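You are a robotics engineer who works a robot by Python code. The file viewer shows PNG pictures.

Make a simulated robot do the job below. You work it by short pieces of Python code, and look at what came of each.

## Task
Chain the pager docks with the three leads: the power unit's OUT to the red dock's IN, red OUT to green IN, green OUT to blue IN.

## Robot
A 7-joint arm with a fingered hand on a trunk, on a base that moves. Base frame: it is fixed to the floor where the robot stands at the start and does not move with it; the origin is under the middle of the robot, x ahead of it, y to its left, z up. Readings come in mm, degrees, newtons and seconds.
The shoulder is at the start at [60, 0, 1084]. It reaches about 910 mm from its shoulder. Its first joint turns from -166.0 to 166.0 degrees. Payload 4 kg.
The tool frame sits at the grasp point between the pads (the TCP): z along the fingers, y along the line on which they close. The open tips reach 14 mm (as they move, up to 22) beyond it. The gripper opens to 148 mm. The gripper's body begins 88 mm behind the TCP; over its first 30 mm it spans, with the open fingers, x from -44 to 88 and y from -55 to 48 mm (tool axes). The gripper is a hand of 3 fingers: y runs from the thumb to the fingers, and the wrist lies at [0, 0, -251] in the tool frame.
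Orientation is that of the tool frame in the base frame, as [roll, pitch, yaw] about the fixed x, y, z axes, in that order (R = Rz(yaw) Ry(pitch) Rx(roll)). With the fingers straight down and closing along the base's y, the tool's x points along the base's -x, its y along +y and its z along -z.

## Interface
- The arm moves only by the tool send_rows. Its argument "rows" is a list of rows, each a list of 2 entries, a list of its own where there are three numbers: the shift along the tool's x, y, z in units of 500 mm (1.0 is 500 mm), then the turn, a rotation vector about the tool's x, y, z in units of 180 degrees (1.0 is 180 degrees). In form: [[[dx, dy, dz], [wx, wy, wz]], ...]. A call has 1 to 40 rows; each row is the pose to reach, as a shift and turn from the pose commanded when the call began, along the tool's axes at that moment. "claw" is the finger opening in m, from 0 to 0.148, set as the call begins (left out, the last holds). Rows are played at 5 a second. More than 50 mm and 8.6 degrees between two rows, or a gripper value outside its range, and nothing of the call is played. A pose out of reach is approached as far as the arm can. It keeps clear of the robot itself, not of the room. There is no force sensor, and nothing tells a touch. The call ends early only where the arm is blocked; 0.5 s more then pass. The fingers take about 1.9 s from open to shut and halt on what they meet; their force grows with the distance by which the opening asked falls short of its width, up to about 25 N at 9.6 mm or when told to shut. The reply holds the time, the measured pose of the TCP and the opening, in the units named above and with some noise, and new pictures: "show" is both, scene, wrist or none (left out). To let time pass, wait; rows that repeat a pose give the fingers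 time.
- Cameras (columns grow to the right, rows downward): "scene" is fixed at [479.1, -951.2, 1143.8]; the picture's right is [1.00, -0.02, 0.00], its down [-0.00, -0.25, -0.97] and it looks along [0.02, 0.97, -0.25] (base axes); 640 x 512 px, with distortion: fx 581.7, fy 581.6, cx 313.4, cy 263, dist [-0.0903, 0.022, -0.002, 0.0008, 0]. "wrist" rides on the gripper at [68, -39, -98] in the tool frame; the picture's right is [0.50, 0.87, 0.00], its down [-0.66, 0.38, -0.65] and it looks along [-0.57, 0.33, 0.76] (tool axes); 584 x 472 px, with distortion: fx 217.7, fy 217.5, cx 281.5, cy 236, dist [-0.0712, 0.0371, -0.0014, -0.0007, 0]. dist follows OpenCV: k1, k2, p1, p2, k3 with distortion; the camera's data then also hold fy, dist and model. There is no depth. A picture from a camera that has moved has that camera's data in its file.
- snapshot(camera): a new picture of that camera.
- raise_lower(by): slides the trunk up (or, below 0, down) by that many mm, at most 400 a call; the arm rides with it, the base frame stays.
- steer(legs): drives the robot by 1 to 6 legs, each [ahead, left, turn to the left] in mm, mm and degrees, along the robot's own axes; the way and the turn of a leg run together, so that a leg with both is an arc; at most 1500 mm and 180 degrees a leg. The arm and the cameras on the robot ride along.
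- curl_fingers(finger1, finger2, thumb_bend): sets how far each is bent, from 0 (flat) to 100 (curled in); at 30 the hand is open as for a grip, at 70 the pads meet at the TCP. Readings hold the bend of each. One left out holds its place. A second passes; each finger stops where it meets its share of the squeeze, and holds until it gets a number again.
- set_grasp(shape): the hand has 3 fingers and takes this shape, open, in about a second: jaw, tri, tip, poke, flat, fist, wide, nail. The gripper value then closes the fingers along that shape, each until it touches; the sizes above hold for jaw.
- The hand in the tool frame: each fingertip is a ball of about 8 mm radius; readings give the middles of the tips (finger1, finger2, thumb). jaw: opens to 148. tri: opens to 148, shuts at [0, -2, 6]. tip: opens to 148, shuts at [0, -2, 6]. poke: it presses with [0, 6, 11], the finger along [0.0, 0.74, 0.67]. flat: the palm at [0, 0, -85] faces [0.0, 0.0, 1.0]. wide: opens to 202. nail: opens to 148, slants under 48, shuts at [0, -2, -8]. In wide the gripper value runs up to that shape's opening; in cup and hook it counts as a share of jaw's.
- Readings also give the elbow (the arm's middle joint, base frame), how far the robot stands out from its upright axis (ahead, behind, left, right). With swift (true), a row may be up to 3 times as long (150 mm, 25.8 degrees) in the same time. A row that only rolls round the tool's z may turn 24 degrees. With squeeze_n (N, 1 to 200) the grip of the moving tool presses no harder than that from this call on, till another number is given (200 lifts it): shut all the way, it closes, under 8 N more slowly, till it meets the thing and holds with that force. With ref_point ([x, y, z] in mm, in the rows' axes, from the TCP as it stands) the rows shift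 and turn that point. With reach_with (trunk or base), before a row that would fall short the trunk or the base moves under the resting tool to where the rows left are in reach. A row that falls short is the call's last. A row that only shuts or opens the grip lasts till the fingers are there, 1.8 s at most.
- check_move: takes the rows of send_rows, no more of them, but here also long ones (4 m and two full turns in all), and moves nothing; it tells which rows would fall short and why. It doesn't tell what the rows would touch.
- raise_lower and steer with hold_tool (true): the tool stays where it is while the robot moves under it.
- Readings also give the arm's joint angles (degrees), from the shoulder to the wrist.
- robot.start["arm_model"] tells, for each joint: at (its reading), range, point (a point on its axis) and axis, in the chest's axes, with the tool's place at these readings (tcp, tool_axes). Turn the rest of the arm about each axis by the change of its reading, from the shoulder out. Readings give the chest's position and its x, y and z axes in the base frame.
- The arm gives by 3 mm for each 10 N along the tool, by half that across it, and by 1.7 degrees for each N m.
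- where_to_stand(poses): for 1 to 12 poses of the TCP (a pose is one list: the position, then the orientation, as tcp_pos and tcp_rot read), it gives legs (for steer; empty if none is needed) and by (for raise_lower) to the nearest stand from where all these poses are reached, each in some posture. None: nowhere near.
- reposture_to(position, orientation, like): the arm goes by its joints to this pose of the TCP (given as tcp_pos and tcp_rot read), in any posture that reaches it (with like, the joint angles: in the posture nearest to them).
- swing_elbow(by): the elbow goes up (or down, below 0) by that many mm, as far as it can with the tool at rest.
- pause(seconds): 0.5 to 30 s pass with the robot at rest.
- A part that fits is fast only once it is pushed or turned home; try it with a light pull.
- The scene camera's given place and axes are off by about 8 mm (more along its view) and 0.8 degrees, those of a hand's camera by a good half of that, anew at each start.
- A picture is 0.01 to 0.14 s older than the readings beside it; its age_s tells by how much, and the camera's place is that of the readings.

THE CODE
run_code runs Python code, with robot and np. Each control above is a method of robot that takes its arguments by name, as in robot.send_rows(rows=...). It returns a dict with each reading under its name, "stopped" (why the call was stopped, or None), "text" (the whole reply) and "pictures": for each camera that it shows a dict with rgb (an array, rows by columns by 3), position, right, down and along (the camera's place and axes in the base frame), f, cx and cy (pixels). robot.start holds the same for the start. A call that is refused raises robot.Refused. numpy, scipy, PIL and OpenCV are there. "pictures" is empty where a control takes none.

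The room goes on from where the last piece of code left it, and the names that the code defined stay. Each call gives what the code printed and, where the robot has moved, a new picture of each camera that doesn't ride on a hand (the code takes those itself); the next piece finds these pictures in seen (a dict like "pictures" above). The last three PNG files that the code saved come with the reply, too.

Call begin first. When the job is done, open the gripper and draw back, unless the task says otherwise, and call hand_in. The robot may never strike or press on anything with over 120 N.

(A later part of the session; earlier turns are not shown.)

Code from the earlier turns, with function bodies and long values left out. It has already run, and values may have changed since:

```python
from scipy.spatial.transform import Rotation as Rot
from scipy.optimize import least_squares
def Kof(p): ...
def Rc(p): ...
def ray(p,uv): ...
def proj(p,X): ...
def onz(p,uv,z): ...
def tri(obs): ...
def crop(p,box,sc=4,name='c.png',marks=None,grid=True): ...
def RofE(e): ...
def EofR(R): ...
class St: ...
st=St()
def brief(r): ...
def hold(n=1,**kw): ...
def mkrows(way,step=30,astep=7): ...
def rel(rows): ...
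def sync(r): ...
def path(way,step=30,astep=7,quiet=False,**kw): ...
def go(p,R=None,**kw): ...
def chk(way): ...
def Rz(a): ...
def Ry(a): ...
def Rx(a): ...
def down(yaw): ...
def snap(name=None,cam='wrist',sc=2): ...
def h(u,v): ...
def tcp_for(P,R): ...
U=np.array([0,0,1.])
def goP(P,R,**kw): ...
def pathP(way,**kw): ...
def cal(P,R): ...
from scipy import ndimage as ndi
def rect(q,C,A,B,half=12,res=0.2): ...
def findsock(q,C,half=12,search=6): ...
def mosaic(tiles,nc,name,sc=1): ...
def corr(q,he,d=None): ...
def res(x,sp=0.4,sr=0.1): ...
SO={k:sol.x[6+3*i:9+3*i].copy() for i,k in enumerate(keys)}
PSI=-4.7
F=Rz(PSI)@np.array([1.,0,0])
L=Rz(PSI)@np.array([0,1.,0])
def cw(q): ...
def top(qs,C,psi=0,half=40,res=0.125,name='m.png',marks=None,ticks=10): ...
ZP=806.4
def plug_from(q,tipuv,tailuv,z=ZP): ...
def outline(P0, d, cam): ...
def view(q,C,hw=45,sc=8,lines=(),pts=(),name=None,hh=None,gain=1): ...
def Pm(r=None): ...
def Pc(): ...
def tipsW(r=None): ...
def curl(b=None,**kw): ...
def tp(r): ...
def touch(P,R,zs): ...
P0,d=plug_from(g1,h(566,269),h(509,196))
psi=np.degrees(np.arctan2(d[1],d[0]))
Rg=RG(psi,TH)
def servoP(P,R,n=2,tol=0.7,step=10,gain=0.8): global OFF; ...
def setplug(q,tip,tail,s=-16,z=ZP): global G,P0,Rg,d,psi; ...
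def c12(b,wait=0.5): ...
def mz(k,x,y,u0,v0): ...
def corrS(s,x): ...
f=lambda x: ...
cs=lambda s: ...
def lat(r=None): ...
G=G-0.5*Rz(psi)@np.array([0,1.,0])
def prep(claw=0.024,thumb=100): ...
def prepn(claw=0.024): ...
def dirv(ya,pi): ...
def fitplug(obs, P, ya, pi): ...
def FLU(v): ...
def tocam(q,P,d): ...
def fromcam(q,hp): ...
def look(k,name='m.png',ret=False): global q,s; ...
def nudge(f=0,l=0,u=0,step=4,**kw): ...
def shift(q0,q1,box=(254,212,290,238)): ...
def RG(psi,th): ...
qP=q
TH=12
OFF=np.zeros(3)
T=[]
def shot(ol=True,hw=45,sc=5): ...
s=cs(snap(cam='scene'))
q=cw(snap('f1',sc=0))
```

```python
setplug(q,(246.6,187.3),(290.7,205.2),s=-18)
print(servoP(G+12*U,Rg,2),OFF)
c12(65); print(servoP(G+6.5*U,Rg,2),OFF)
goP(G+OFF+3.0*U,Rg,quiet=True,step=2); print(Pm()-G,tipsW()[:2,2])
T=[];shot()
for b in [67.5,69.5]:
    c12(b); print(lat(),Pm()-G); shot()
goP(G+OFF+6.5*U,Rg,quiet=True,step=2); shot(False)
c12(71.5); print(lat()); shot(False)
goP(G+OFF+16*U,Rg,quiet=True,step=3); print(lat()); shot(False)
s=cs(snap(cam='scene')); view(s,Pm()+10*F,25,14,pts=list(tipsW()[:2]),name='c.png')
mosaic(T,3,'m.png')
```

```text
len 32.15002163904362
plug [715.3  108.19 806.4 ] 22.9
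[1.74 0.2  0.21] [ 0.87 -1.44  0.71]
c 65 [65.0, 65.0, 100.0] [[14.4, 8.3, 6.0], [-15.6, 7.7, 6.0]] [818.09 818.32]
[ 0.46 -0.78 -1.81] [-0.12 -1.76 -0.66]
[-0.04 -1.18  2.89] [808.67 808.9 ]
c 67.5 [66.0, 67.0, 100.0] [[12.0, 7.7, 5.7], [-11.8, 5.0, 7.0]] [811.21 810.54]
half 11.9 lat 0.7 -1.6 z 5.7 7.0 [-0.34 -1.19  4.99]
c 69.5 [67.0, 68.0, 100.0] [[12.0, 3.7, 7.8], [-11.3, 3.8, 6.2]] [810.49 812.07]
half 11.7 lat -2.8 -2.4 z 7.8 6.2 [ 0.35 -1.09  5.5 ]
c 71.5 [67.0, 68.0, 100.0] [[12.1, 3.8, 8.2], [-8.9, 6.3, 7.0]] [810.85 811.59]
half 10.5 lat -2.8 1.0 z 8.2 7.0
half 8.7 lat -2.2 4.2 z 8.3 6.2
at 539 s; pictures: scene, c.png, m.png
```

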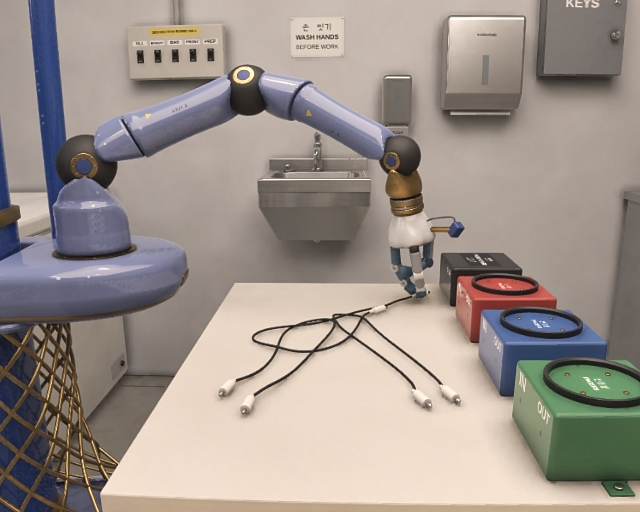

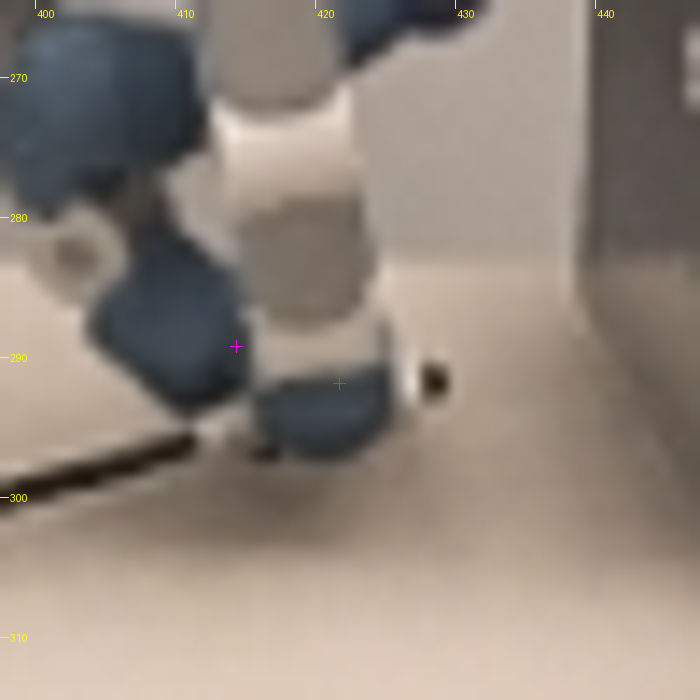

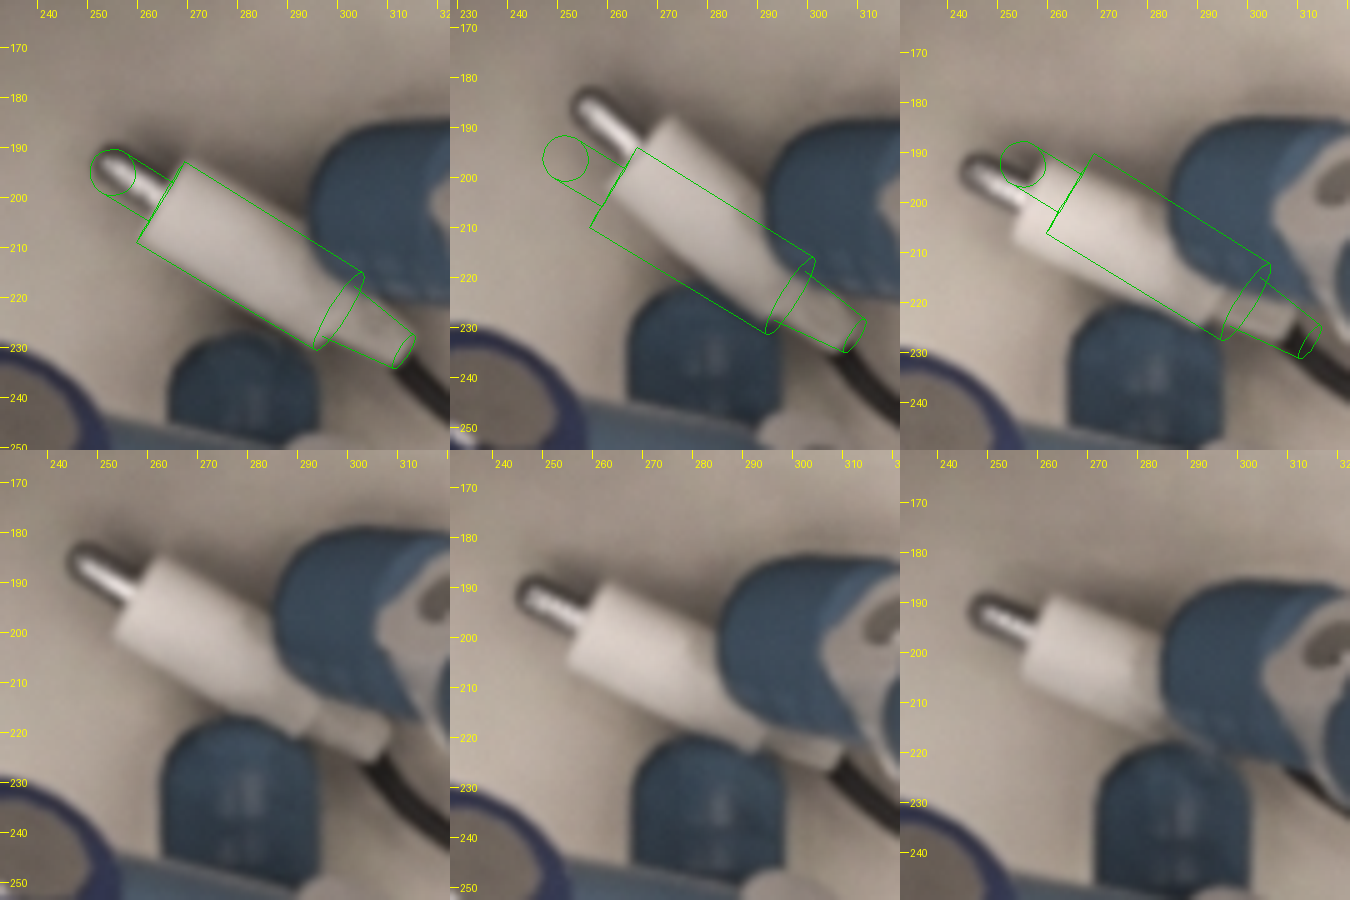

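```python
goP((690,96,815),RG(12,TH),step=4,astep=3); print(lat())
goP((690,96,812.5),RG(12,TH),step=2)
c12(65); c12(61)
goP((680,96,850),RG(8,18)); hold(1)
qP=cw(snap('f1',sc=0)); view(qP,np.array([695,98,ZP]),50,8,name='c.png')
goP((660,96,870),RG(8,18))
prepn(0.027)
```

```text
at [692.4, 96.9, 823.5] [-168.2, 0.0, -77.7] err [-1.64  0.04  1.49] 0.36 gap 41.4 J [-16.8, 62.2, -44.5, 72.9, 54.7, 54.1, 130.1]
half 8.7 lat -2.2 4.2 z 8.3 6.2
at [694.5, 98.4, 821.0] [-168.2, -0.1, -77.7] err [0.46 1.54 1.49] 0.37 gap 41.0 J [-16.8, 62.4, -44.5, 72.8, 54.7, 54.0, 130.1]
c 65 [66.0, 65.0, 99.0] [[13.7, 7.5, 5.6], [-14.9, 9.4, 6.5]] [812.38 811.12]
c 61 [61.0, 61.0, 100.0] [[20.8, 12.5, 6.3], [-21.5, 12.7, 5.8]] [810.71 811.09]
at [685.5, 97.0, 855.2] [-162.2, -0.1, -81.8] err [ 2.16  0.53 -2.21] 0.3 gap 36.6 J [-19.8, 54.3, -44.5, 83.9, 58.0, 46.9, 127.3]
at [663.0, 98.5, 876.7] [-162.1, -0.1, -81.7] err [-0.34  2.03 -0.71] 0.33 gap 37.5 J [-21.8, 49.7, -45.8, 89.3, 56.8, 46.5, 126.1]
nail [68.0, 68.0, 56.0] [[19.7, 10.6, -8.0], [-19.3, 10.6, -7.9], [0.1, -20.7, -7.9]] gap 26.3
prep [68.0, 68.0, 100.0] [[19.7, 10.6, -8.0], [-19.3, 10.6, -7.9], [0.6, 28.6, -38.0]] gap 24.8
at 555 s; pictures: scene, c.png
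```

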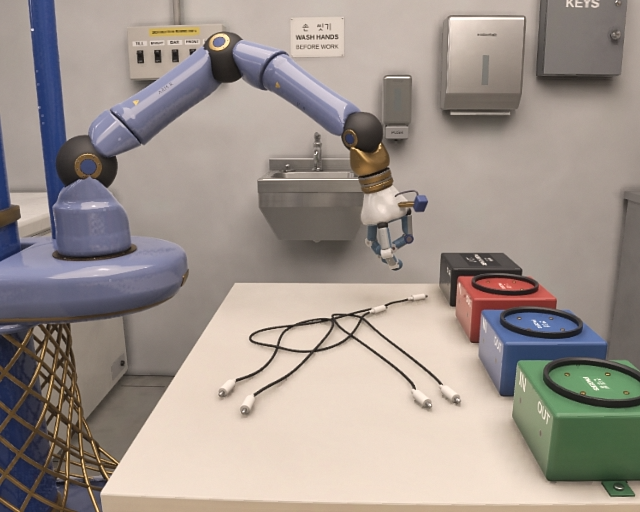

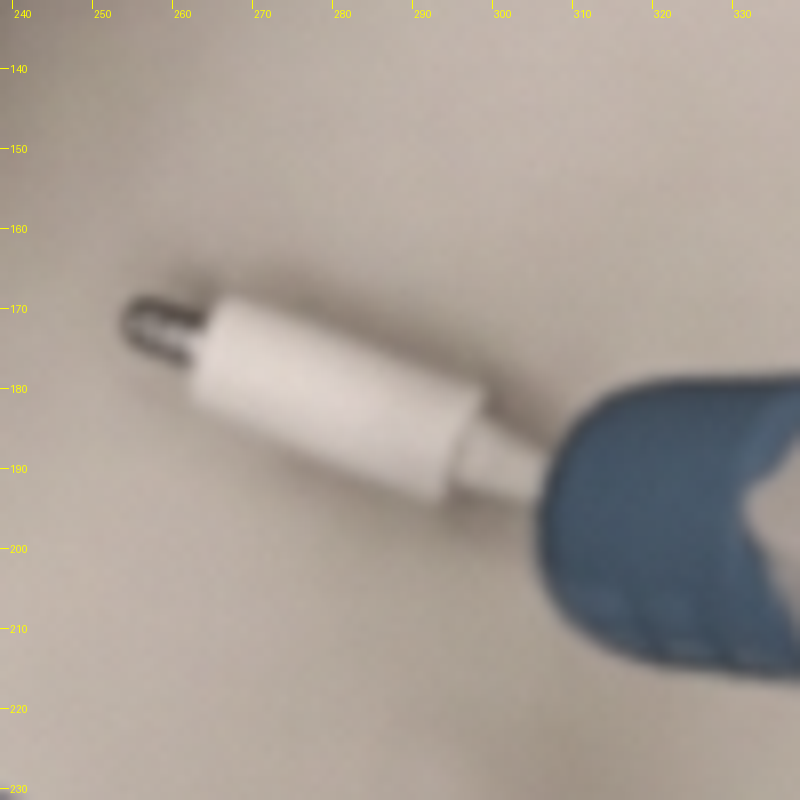

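```python
from scipy.optimize import minimize
def edgepts(P,dd,cam):
    v=P-12*dd-cam; n=np.cross(dd,v); n/=np.linalg.norm(n); m=np.cross(n,dd)
    if m@v>0: m=-m     # m towards the camera
    X=[];N=[];Wt=[]
    for s_ in np.linspace(-24.5,-1.5,12):
        for sg in(1,-1): X.append(P+dd*s_+sg*n*5.6);N.append(sg*n);Wt.append(1)
    for s_ in np.linspace(-34,-28.5,3):
        for sg in(1,-1): X.append(P+dd*s_+sg*n*(3.7+(s_+26)*.12));N.append(sg*n);Wt.append(.5)
    c=P+dd*6.75; w=np.cross(n,(c-cam)/np.linalg.norm(c-cam)); w*=np.sign(w@dd)
    for a in np.radians(np.linspace(-90,90,9)):
        e=np.cos(a)*w+np.sin(a)*n; X.append(c+2.7*e);N.append(e);Wt.append(-0.6)
    ax=abs(dd@v)/np.linalg.norm(v)
    if dd@(P-cam)>0:
        for a in np.radians([-60,-40,-20,0,20,40,60]): X.append(P+5.6*(np.cos(a)*m+np.sin(a)*n));N.append(dd);Wt.append(.5)
    else:
        for a in np.radians([-60,-40,-20,0,20,40,60]): X.append(P+5.6*(np.cos(a)*m+np.sin(a)*n));N.append(dd);Wt.append(.5)
    for a in np.radians([-70,-50,50,70]): X.append(P-26*dd+5.6*(np.cos(a)*m+np.sin(a)*n));N.append(-dd);Wt.append(.7)
    return np.array(X),np.array(N),np.array(Wt)
def escore(q,P,dd,gray,mask,off=1.3):
    X,N,Wt=edgepts(P,dd,q['position']); a=proj(q,X); b=proj(q,X+0.3*N); n=b-a; n/=np.linalg.norm(n,axis=1)[:,None]
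    smp=lambda I,u: ndi.map_coordinates(I,[u[:,1],u[:,0]],order=1,mode='nearest')
    g=smp(gray,a-off*n)-smp(gray,a+off*n); ok=1-smp(mask,a)
    return np.sum(ok*np.abs(Wt)*np.tanh(np.sign(Wt)*g/35))
def prepimg(q):
    I=q['rgb'].astype(np.float32); gray=ndi.gaussian_filter(I.mean(2),0.6)
    blue=ndi.gaussian_filter(I[...,2]-I[...,0],0.8)>4
    return gray,ndi.gaussian_filter(ndi.binary_dilation(blue,iterations=3).astype(np.float32),0.7)
def refine(q,P,ya,rng=4,z=ZP):
    gray,mask=prepimg(q); C=P-13*dirv(ya,0)
    f=lambda x:-escore(q,np.array([C[0]+x[0],C[1]+x[1],z])+13*dirv(ya+x[2]*3,0),dirv(ya+x[2]*3,0),gray,mask)
    cand=[(f(x),x) for x in [np.array([a,b,c]) for a in np.arange(-rng,rng+.1,1.) for b in np.arange(-rng,rng+.1,1.) for c in(-2,-1,0,1,2)]]
    cand.sort(key=lambda t:t[0])
    best=min((minimize(f,x,method='Nelder-Mead',options=dict(xatol=.02,fatol=.01,initial_simplex=np.vstack([x,x+.5*np.eye(3)]))) for _,x in cand[:3]),key=lambda r:r.fun)
    x=best.x; ya2=ya+3*x[2]; P2=np.array([C[0]+x[0],C[1]+x[1],z])+13*dirv(ya2,0)
    print('refine: moved',P2-P,'dyaw %.1f score %.1f'%(ya2-ya,-best.fun)); return P2,ya2
def replug(q,s,rng=4):
    global P0,d,psi,G,Rg
    P0,psi=refine(q,P0,psi,rng); d=dirv(psi,0); G=P0+s*d; Rg=RG(psi,TH); print('plug',P0,round(psi,1))
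TH=18; PT=np.array([0,7.,-4.5])
setplug(qP,(257.3,172),(296,187),s=-19); replug(qP,-19)
T=[view(qP,G,45,6,outline(P0,d,qP['position']))]
print(servoP(G+14*U,Rg,3),OFF); hold(1)
q=cw(snap()); replug(q,-19); T.append(view(q,G,45,6,outline(P0,d,q['position'])))
mosaic(T,2,'m.png')
```

```text
len 32.18743308007309
plug [712.05 106.65 806.4 ] 22.8
refine: moved [0.14 0.26 0.  ] dyaw -0.4 score 28.8
plug [712.19 106.91 806.4 ] 22.4
[ 0.36 -0.25 -0.53] [-0.12 -1.76 -0.66]
refine: moved [-1.45  0.31  0.  ] dyaw -0.6 score 24.9
plug [710.74 107.22 806.4 ] 21.8
at 558 s; pictures: scene, m.png
```

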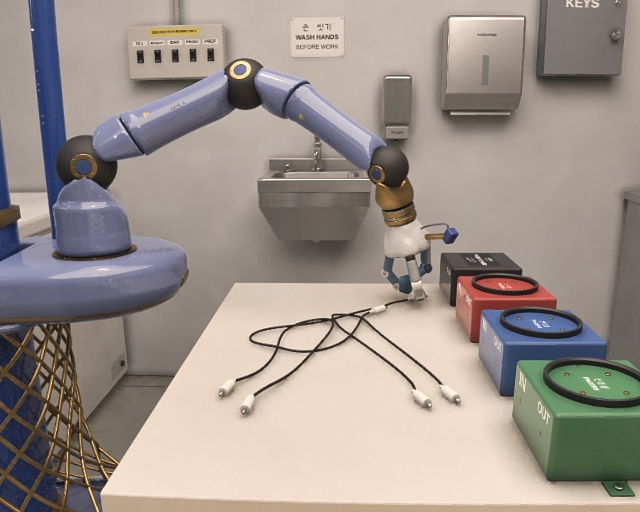

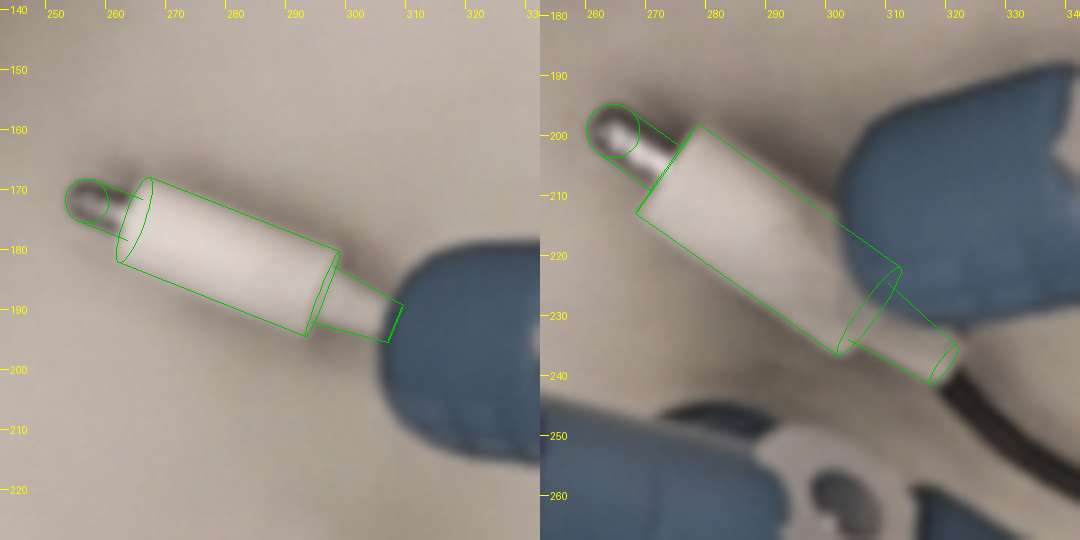

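```python
def half(): return (st.last['fingertips'][0][0]-st.last['fingertips'][1][0])/2
print(servoP(G+7*U,Rg,2),OFF)
goP(G+OFF+2.6*U,Rg,quiet=True,step=2); print(Pm()-G,tipsW()[:2,2])
hold(1,squeeze_n=7.9)
T=[];shot()
c12(86,1.0); print(lat(),Pm()-G); shot()
goP(G+OFF+4.0*U,Rg,quiet=True,step=2)
c12(90); print(lat(),Pm()-G); shot()
goP(G+OFF+6*U,Rg,quiet=True,step=2)
c12(90); print(lat(),Pm()-G); shot()
goP(G+OFF+16*U,Rg,quiet=True,step=3); print(lat()); shot(False)
s=cs(snap(cam='scene')); T.append(view(s,Pm()+5*F,25,9,pts=list(tipsW()[:2])))
mosaic(T,3,'m.png')
```

```text
[ 0.06 -0.39 -0.13] [-1.61 -1.14  0.32]
[-0.24 -0.39  1.57] [810.25 810.09]
c 86 [71.0, 71.0, 100.0] [[11.8, 6.4, -4.3], [-12.2, 6.1, -4.1]] [808.26 808.16]
half 12.0 lat -0.4 -0.8 z -4.3 -4.1 [-0.54 -0.39  1.87]
c 90 [71.0, 71.0, 100.0] [[11.7, 6.4, -3.0], [-12.0, 5.8, -2.6]] [808.92 808.72]
half 11.8 lat -0.3 -1.0 z -3.0 -2.6 [-1.24  0.11  3.77]
c 90 [71.0, 70.0, 100.0] [[12.2, 4.5, -1.9], [-11.7, 5.9, -2.4]] [810.55 810.6 ]
half 11.9 lat -2.2 -0.7 z -1.9 -2.4 [-1.84  0.41  5.87]
half 11.9 lat -2.2 -0.7 z -1.9 -2.4
at 567 s; pictures: scene, m.png
```

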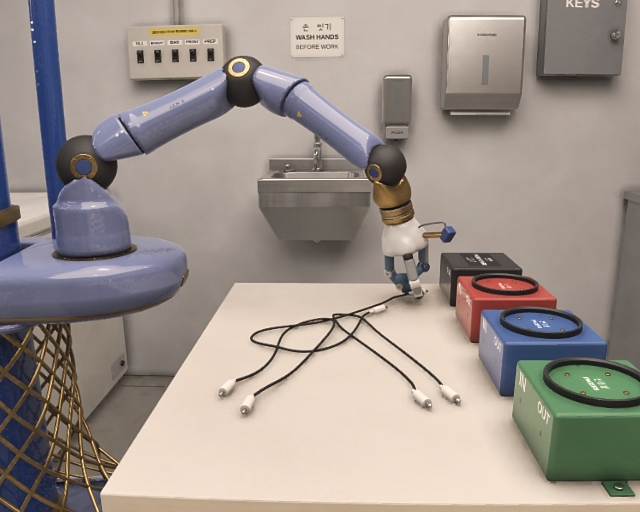

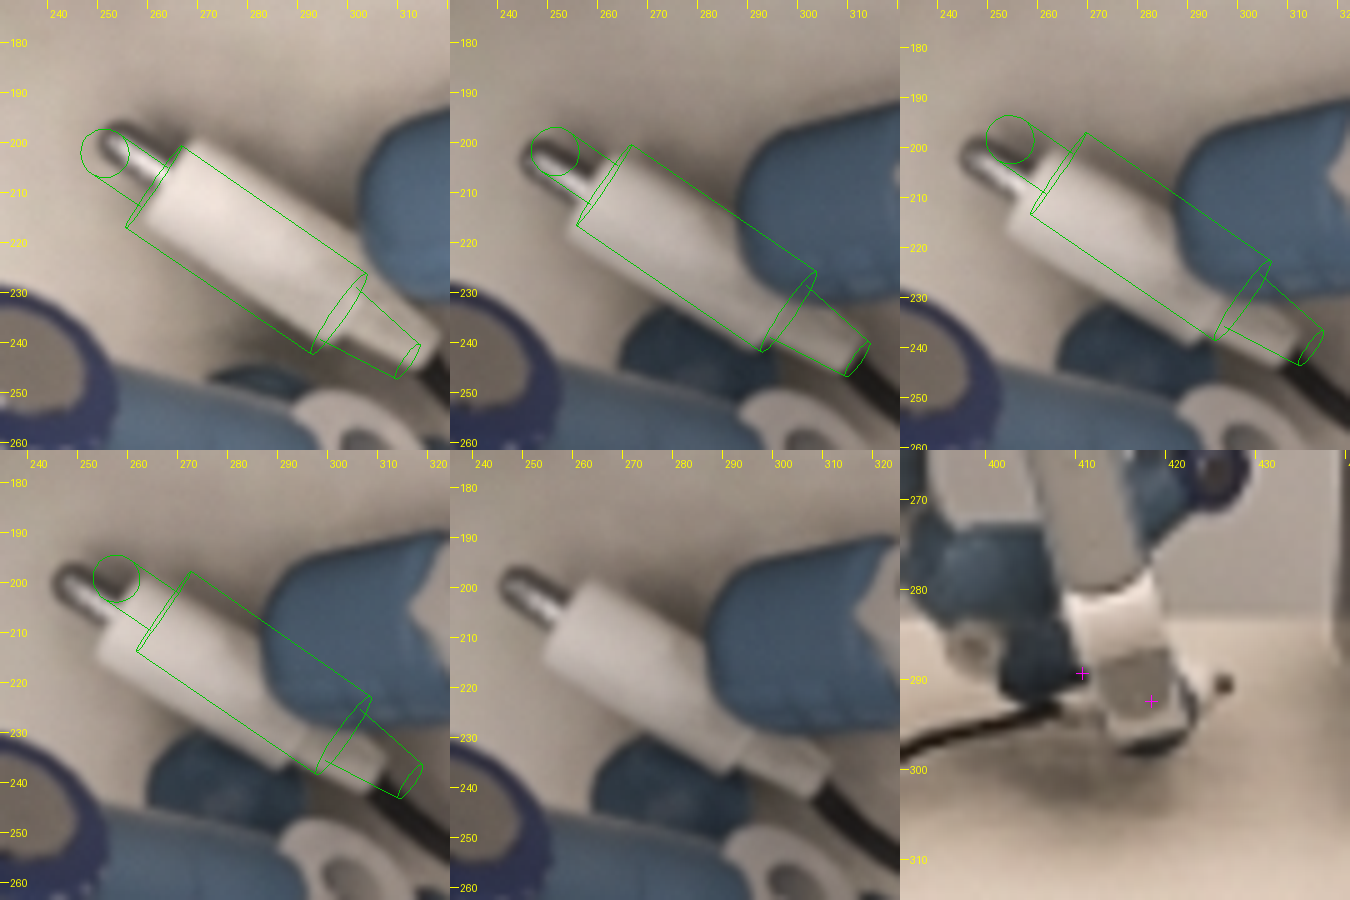

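```python
PT=np.array([0,5.2,-2.])
goP((690,96,832),RG(8,TH),step=4,astep=2)
Ri=RG(PSI-3,TH)
goP(SO['pO']-50*F+2*U+OFF,Ri,step=4,astep=2); print(lat()); hold(1)
q=cw(snap('f1')); s=cs(snap(cam='scene'))
mosaic([view(q,Pm()+12*F,45,8,pts=[SO['pO']]),view(s,Pm()+15*F,24,15,pts=list(tipsW()[:2])+[SO['pO']])],2,'m.png')
```

```text
at [696.5, 97.8, 829.8] [-162.2, 0.0, -81.9] err [ 0.99  1.03 -1.9 ] 0.22 gap 31.7 J [-17.9, 58.2, -42.9, 80.6, 59.5, 46.0, 127.4]
at [706.0, 90.3, 839.4] [-162.4, 0.0, -97.5] err [-0.67  1.77 -1.07] 0.45 gap 31.7 J [-21.4, 60.9, -48.6, 77.7, 58.1, 47.2, 147.2]
half 11.9 lat -2.2 -0.7 z -1.9 -2.4
at 571 s; pictures: scene, f1.png, m.png
```

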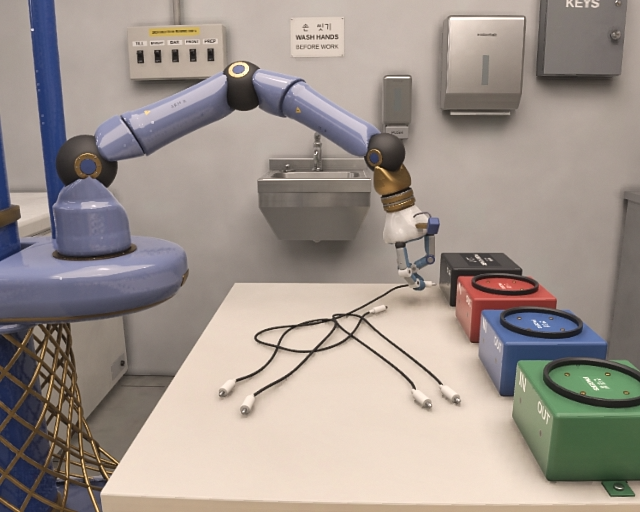

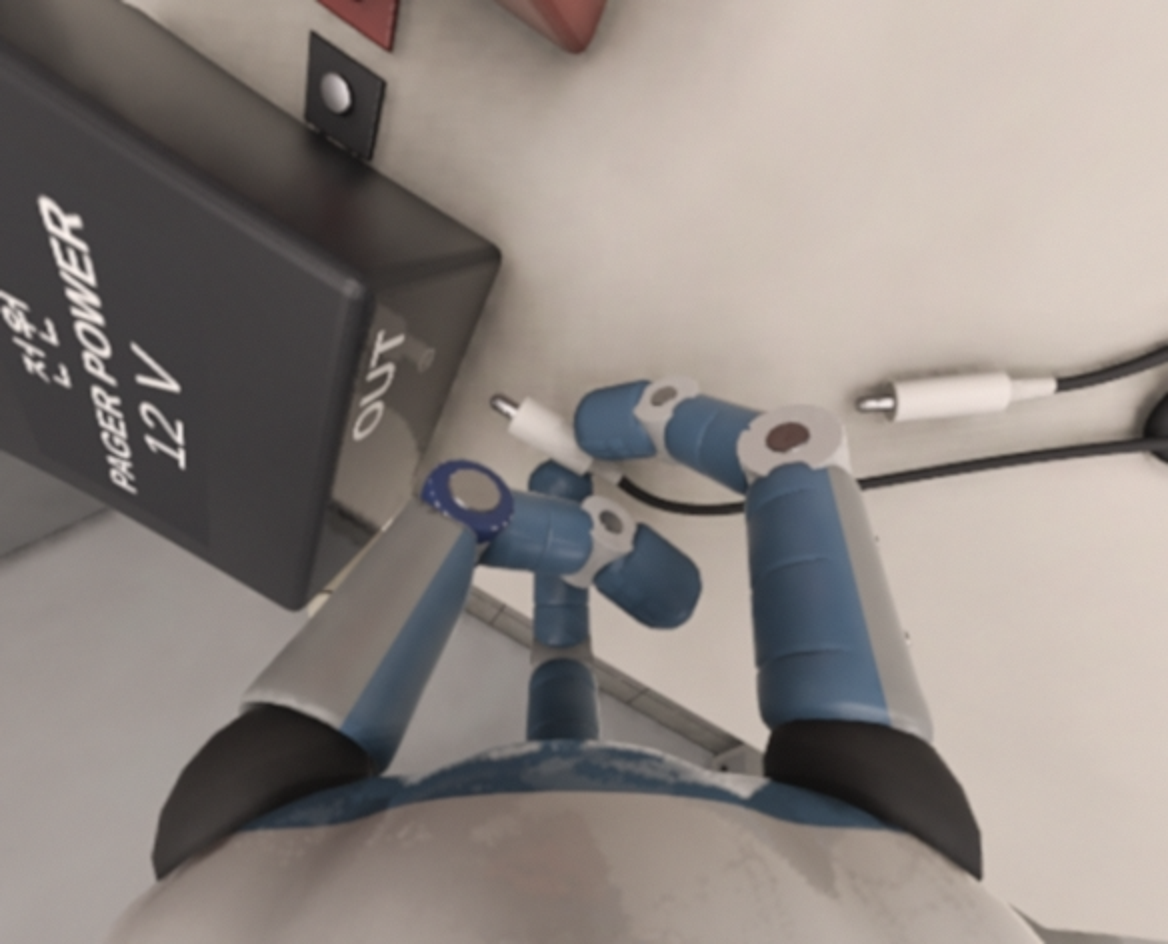

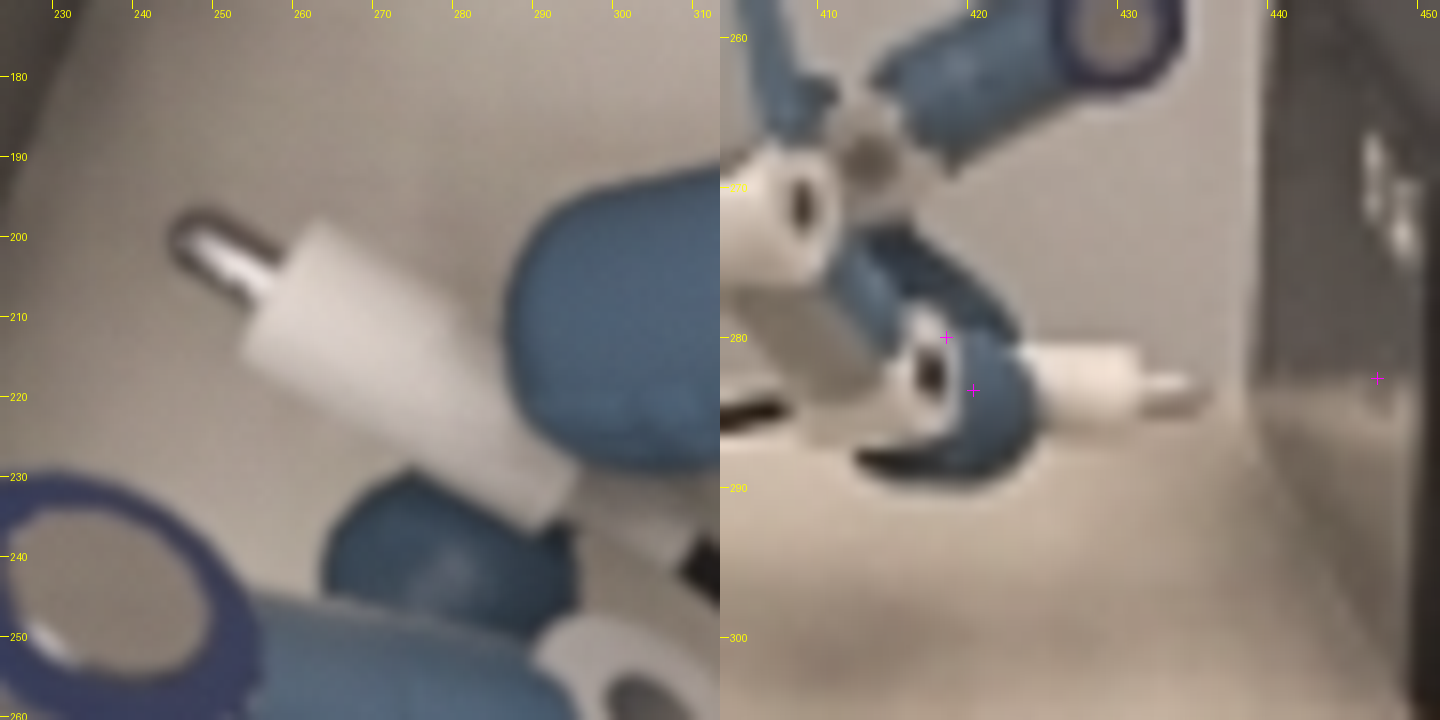

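```python
def fithand(q,s,sobs,P,ya,pi=0,prior=None):
    gray,mask=prepimg(q)
    def f(x):
        dd=dirv(x[3]*3,x[4]*3); c=-escore(q,x[:3],dd,gray,mask)*2
        for s_,uv,sg in sobs:
            e=proj(s,x[:3]+s_*dd)-np.array(uv,float); c+=0.5*np.nansum((e/np.array(sg))**2)
        if prior: c+=prior(x[:3],dd)
        return c
    rs=[]
    rng=np.random.default_rng(0)
    for i in range(8):
        x=np.r_[P,ya/3,pi/3]+(rng.normal(size=5)*0.8 if i else 0)
        rs.append(minimize(f,x,method='Nelder-Mead',options=dict(xatol=.02,fatol=.01,maxiter=1500,initial_simplex=np.vstack([x,x+.7*np.eye(5)]))))
    b=min(rs,key=lambda r:r.fun); x=b.x; dd=dirv(x[3]*3,x[4]*3)
    print('fit',x[:3],'yaw-PSI %.1f pitch %.1f cost %.1f'%(x[3]*3-PSI,x[4]*3,b.fun),'tipsmid-face',FLU(tipsW()[:2].mean(0)-x[:3]))
    return x[:3],dd
Ph,dh,ya,pi=fitplug([(q,6.75,(248.8,200.8),0.5),(q,-26,(295.3,228.8),0.7),(s,0,(431.4,283.45),0.3),(s,-14,(423.9,283.35),0.3)],Pm()+22*F,PSI,0)
Ph,dh=fithand(q,s,[(0,(431.4,283.45),(.5,.2)),(6.75,(435,283.6),(.7,.3)),(-14,(np.nan,283.35),(1,.2))],Ph,ya,pi)
HP=tocam(q,Ph,dh)
print('tip-socket',FLU(Ph+9.5*dh-SO['pO']))
mosaic([view(q,Ph+5*F,55,6,outline(Ph,dh,q['position']),pts=[SO['pO']],gain=1.3),view(s,Pm()+15*F,22,15,outline(Ph,dh,s['position']),pts=[SO['pO']])],2,'m.png')
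```

```text
fit [721.54  89.88 835.91   1.82  -8.15] sd [0.22 0.46 0.54 1.93 2.68] res [-1.52 -0.87 -0.39 -0.72 -2.73  1.18 -1.59 -1.24]
fit [721.07  89.47 836.64] yaw-PSI 5.6 pitch -2.0 cost -27.9 tipsmid-face [-20.69  -0.48   3.43]
tip-socket [-22.23   1.48  -2.14]
at 571 s; pictures: m.png
```

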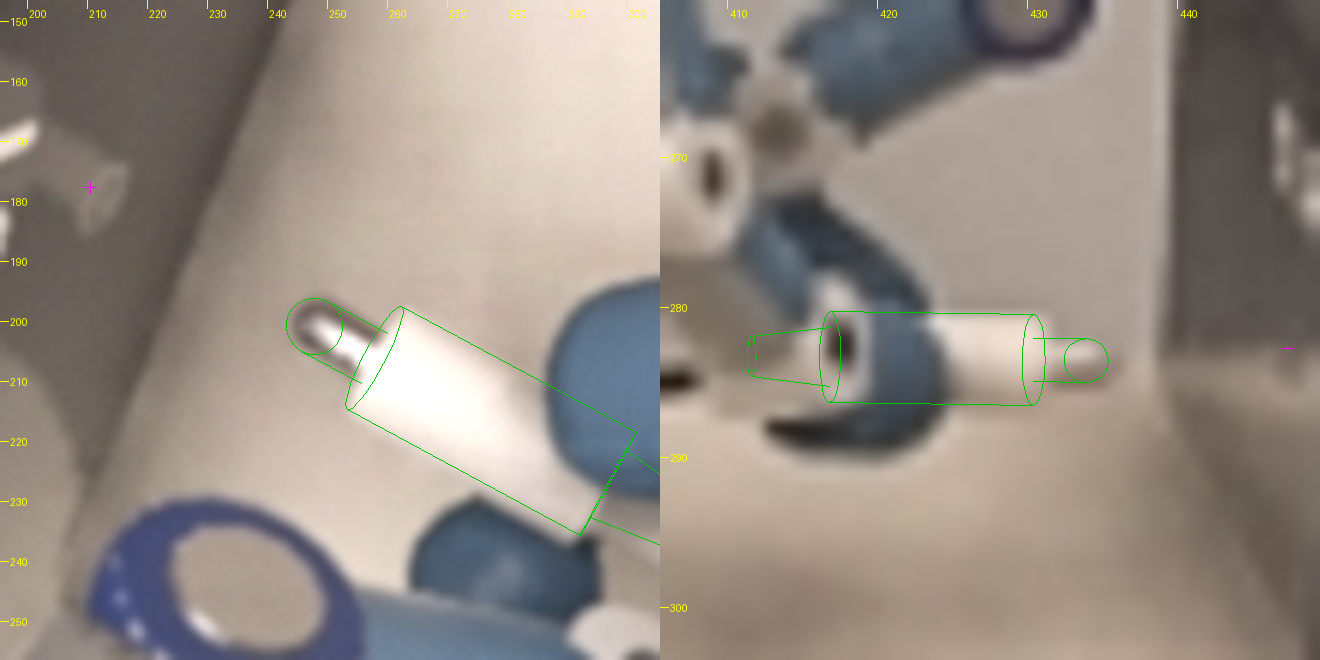

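```python
def edges(q,P,dd,gray,mask,R=2.5):
    X,N,Wt=edgepts(P,dd,q['position']); a=proj(q,X); b=proj(q,X+0.3*N); n=b-a; n/=np.linalg.norm(n,axis=1)[:,None]
    t=np.arange(-R-1,R+1.01,0.25); tn=np.c_[-n[:,1],n[:,0]]
    pr=0
    for o in(-.7,0,.7):
        u=a[:,None,:]+t[None,:,None]*n[:,None,:]+o*tn[:,None,:]
        pr=pr+ndi.map_coordinates(gray,[u[...,1],u[...,0]],order=3,mode='nearest')/3
    g=-np.gradient(pr,0.25,axis=1)*np.sign(Wt)[:,None]; g[:,np.abs(t)>R]=-99
    i=g.argmax(1); gm=g[np.arange(len(i)),i]; ok=(ndi.map_coordinates(mask,[a[:,1],a[:,0]],order=1)<.3)&(gm>2.5)&(np.abs(t[i])<R-.1)
    return a+t[i][:,None]*n,n,np.where(ok,np.clip(gm/12,0.3,1),0)
def fithand(q,s,sobs,P,dd,extra=None,it=4):
    gray,mask=prepimg(q); x=np.r_[P,np.degrees(np.arctan2(dd[1],dd[0])),np.degrees(np.arcsin(dd[2]))]; xi=x.copy()
    for k in range(it):
        E,n,w=edges(q,x[:3],dirv(x[3],x[4]),gray,mask,3 if k<2 else 1.8)
        def f(x):
            dd=dirv(x[3],x[4]); X,_,_=edgepts(x[:3],dd,q['position']); r=list(((proj(q,X)-E)*n).sum(1)*w/0.6)
            for s_,uv,sg in sobs: r+=list(np.nan_to_num((proj(s,x[:3]+s_*dd)-np.array(uv,float))/np.array(sg)))
            if extra: r+=list(extra(x[:3],dd))
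            return np.array(r+list((x-xi)/10))
        so=least_squares(f,x,loss='soft_l1'); x=so.x
    print('fit',x[:3],'yaw-PSI %.1f pitch %.1f n=%d rms %.2f'%(x[3]-PSI,x[4],(w>0).sum(),np.sqrt(np.mean(so.fun[:len(w)][w>0]**2))*.6),'tipsmid-face',FLU(tipsW()[:2].mean(0)-x[:3]))
    return x[:3],dirv(x[3],x[4])
Ph,dh=fithand(q,s,[(0,(np.nan,283.15),(.5,.15)),(6.75,(np.nan,283.3),(.7,.3)),(-14,(np.nan,283.05),(1,.15))],Ph,dh)
HP=tocam(q,Ph,dh)
def rel2(q,uv,k,P,dd):
    o,r_=ray(q,uv); X=o+r_*((SO[k]-o)@r_); print('socket seen - prior',FLU(X-SO[k]),' tip-socket',FLU(P+9.5*dd-X)); return FLU(P+9.5*dd-X)
rel2(q,(212.3,179.5),'pO',Ph,dh)
mosaic([view(q,Ph+5*F,55,6,outline(Ph,dh,q['position']),pts=[SO['pO']],gain=1.1),view(q,SO['pO'],15,22,pts=[SO['pO']],gain=2)],2,'m.png')
```

```text
fit [720.4   89.21 837.26] yaw-PSI 3.0 pitch -2.3 n=30 rms 0.27 tipsmid-face [-20.04  -0.17   2.81]
socket seen - prior [-1.25  0.54 -0.17]  tip-socket [-21.6    0.2   -1.39]
at 571 s; pictures: m.png
```

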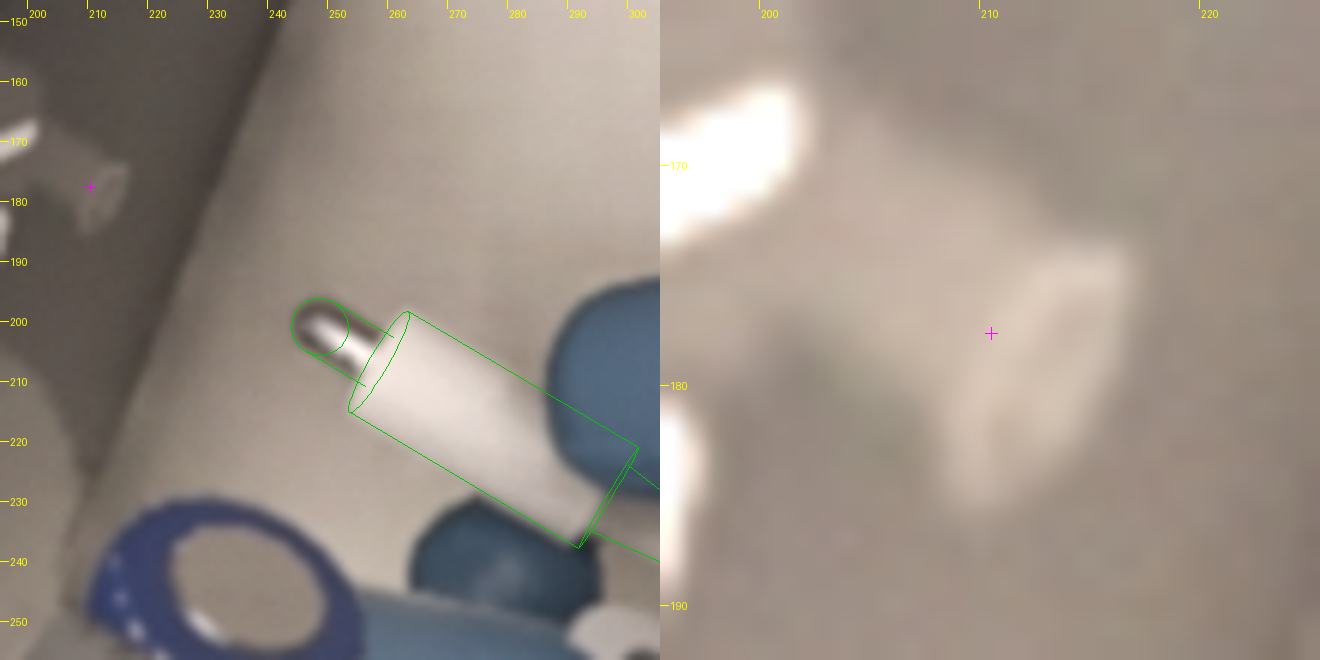

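```python
def tip_tool():
    P,dd=fromcam(q,HP); return q['tR'].T@(P+9.5*dd-q['tp'])
def adj(dyaw=0,dpit=0,f=0,l=0,u=0,step=4):
    tt=tip_tool(); tipw=st.p+st.R@tt
    R=Rz(dyaw)@Rot.from_rotvec(-L*np.radians(dpit)).as_matrix()@st.R
    return go(tipw+f*F+l*L+u*U-R@tt,R,quiet=True,step=step,astep=2)
def look(k,name='m.png',ret=False,refit=False,gain=1.25):
    global q,s,HP
    q=cw(snap()); s=cs(snap(cam='scene')); P,dd=fromcam(q,HP)
    if refit:
        v=P-q['position'];v/=np.linalg.norm(v);Pp,dp=P.copy(),dd.copy()
        P,dd=fithand(q,s,[],P,dd,extra=lambda a,b:[(a-Pp)@v/0.1,(b-dp)@v/0.003]); print('   moved in hand',FLU(P-Pp))
        if refit==2: HP=tocam(q,P,dd)
    tip=P+9.5*dd
    print('tip-sock',FLU(tip-SO[k]),'yaw %.1f pitch %.1f'%(np.degrees(np.arctan2(dd[1],dd[0]))-PSI,np.degrees(np.arcsin(dd[2]))),lat())
    t=[view(q,P+0*dd,40,9,outline(P,dd,q['position'])+[np.array([P,P+25*dd])],pts=[SO[k]],gain=gain),view(s,P,24,15,outline(P,dd,s['position']),pts=[SO[k]])]
    if ret: return t
    mosaic(t,2,name)
adj(-3,2,15.5,-0.2,1.3); hold(1); look('pO',refit=2)
```

```text
fit [737.77  87.63 838.82] yaw-PSI -0.5 pitch -0.2 n=31 rms 0.39 tipsmid-face [-22.02   0.06   2.45]
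   moved in hand [ 0.01 -0.08 -0.04]
tip-sock [-5.38  0.    0.34] yaw -0.5 pitch -0.2 half 11.9 lat -2.2 -0.7 z -1.9 -2.4
at 573 s; pictures: scene, m.png
```

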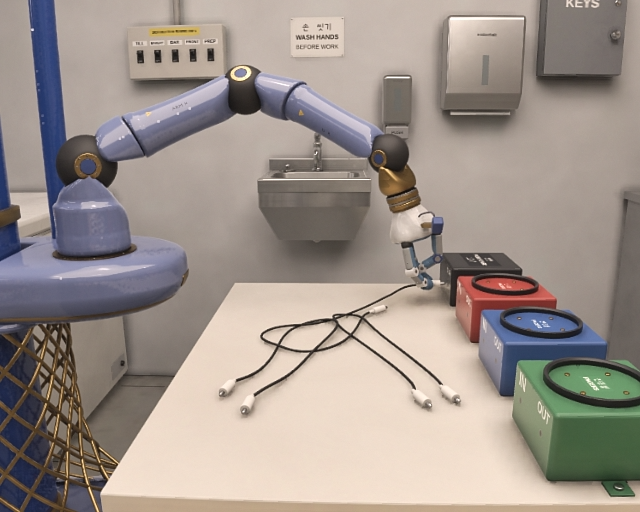

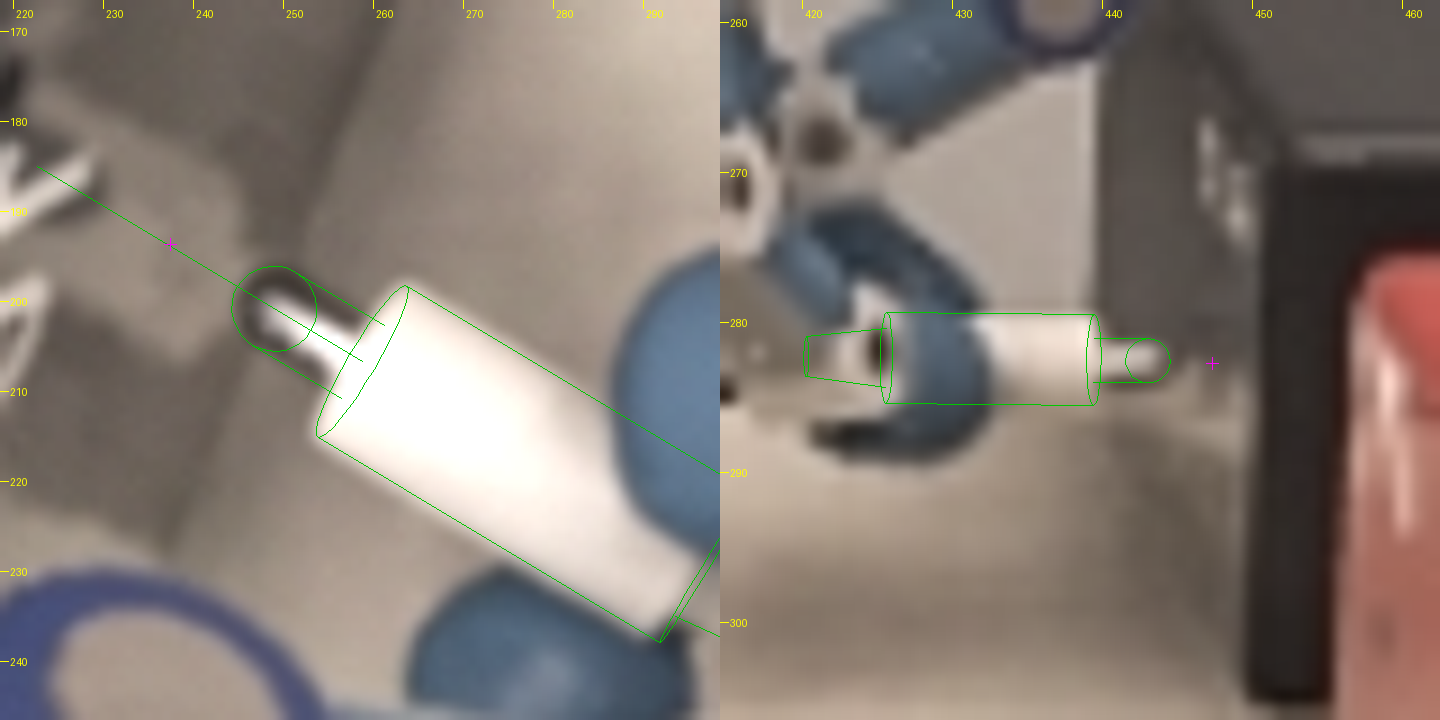

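```python
TT=[]
for i in range(7):
    nudge(1.5 if i else 3); hold(1); t=look('pO',ret=True,refit=1); TT.append(t[0])
    P,dd=fromcam(q,HP)
    if i>=5: break
TT=TT[1:]+[t[1]]
mosaic(TT,3,'m.png',0.66)
```

```text
fit [739.89  87.62 840.86] yaw-PSI -0.3 pitch -0.1 n=31 rms 0.44 tipsmid-face [-19.3   -0.42   1.6 ]
   moved in hand [-0.    0.03  0.02]
tip-sock [-3.27  0.2   2.4 ] yaw -0.3 pitch -0.1 half 11.9 lat -2.2 -0.7 z -1.9 -2.4
fit [742.62  88.1  839.83] yaw-PSI -0.5 pitch -0.3 n=31 rms 0.41 tipsmid-face [-21.44  -1.48   1.43]
   moved in hand [-0.02  0.01  0.01]
tip-sock [-0.59  0.87  1.34] yaw -0.5 pitch -0.3 half 11.9 lat -2.2 -0.7 z -1.9 -2.4
fit [744.24  86.87 840.87] yaw-PSI -1.3 pitch -0.7 n=31 rms 0.49 tipsmid-face [-22.06   0.81   1.09]
   moved in hand [-0.31 -0.37 -0.28]
tip-sock [ 1.13 -0.36  2.3 ] yaw -1.3 pitch -0.7 half 11.9 lat -2.2 -0.7 z -1.9 -2.4
fit [745.24  87.73 840.91] yaw-PSI -1.6 pitch -0.8 n=31 rms 0.45 tipsmid-face [-21.74   0.03   0.42]
   moved in hand [-0.85 -0.46 -0.44]
tip-sock [2.05 0.53 2.32] yaw -1.6 pitch -0.8 half 12.0 lat -1.4 -0.7 z -2.4 -2.4
fit [748.42  87.31 840.31] yaw-PSI -1.9 pitch -0.9 n=29 rms 0.52 tipsmid-face [-22.62   1.65   1.15]
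   moved in hand [ 2.14 -0.9  -0.12]
tip-sock [5.25 0.34 1.71] yaw -1.9 pitch -0.9 half 11.5 lat -1.0 -0.7 z -1.8 -2.4
fit [748.33  87.47 840.75] yaw-PSI -0.9 pitch -0.5 n=27 rms 0.50 tipsmid-face [-23.14   0.54  -0.09]
   moved in hand [ 1.14 -0.7  -0.19]
tip-sock [5.16 0.65 2.22] yaw -0.9 pitch -0.5 half 11.5 lat -1.0 -0.7 z -1.8 -2.4
at 578 s; pictures: scene, m.png
```

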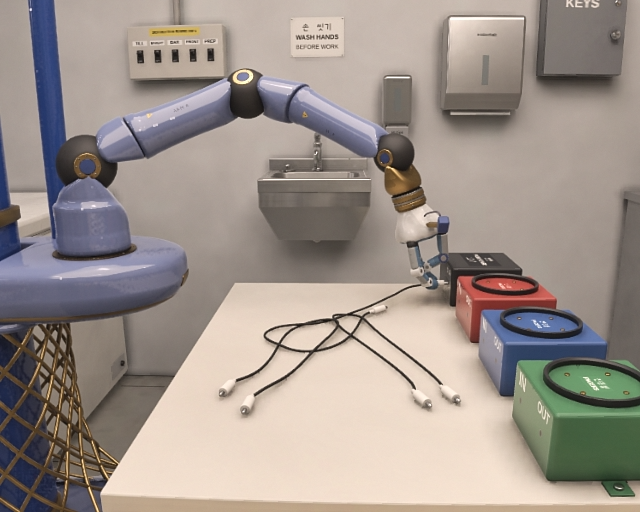

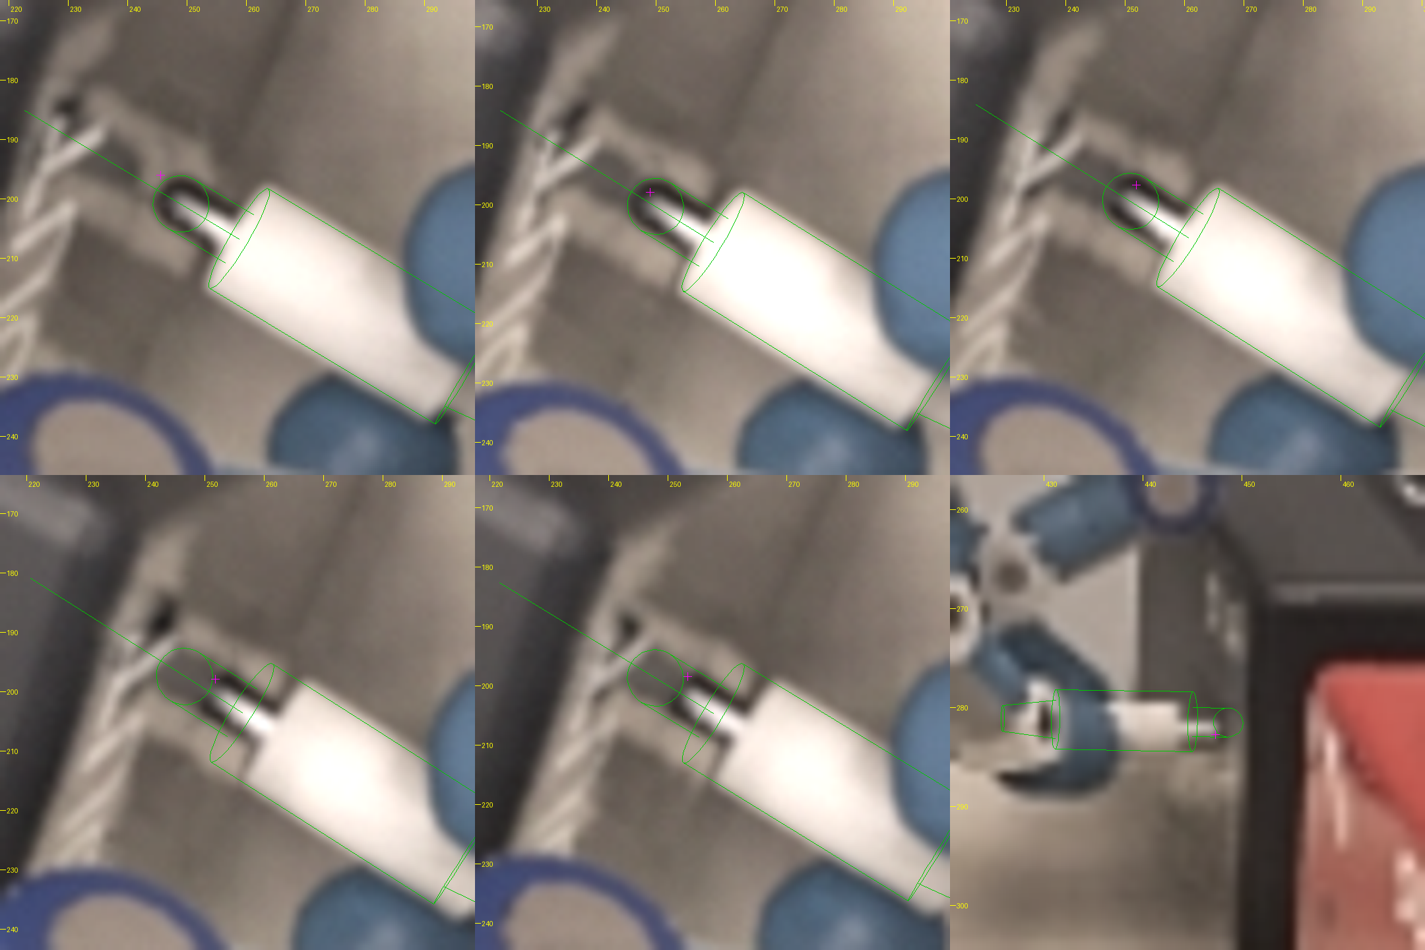

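```python
nudge(-4,0,-1.7); hold(1)
q=cw(snap()); P,dd=fromcam(q,HP); HP=tocam(q,P-2.7*dd,dd)
look('pO',refit=2,gain=1.1)
```

```text
fit [741.92  88.3  839.81] yaw-PSI -0.7 pitch -0.3 n=30 rms 0.45 tipsmid-face [-18.34   1.35   0.62]
   moved in hand [ 1.5  -0.45 -0.01]
tip-sock [-1.3   0.99  1.32] yaw -0.7 pitch -0.3 half 11.3 lat -1.0 -0.7 z -2.3 -2.4
at 579 s; pictures: scene, m.png
```

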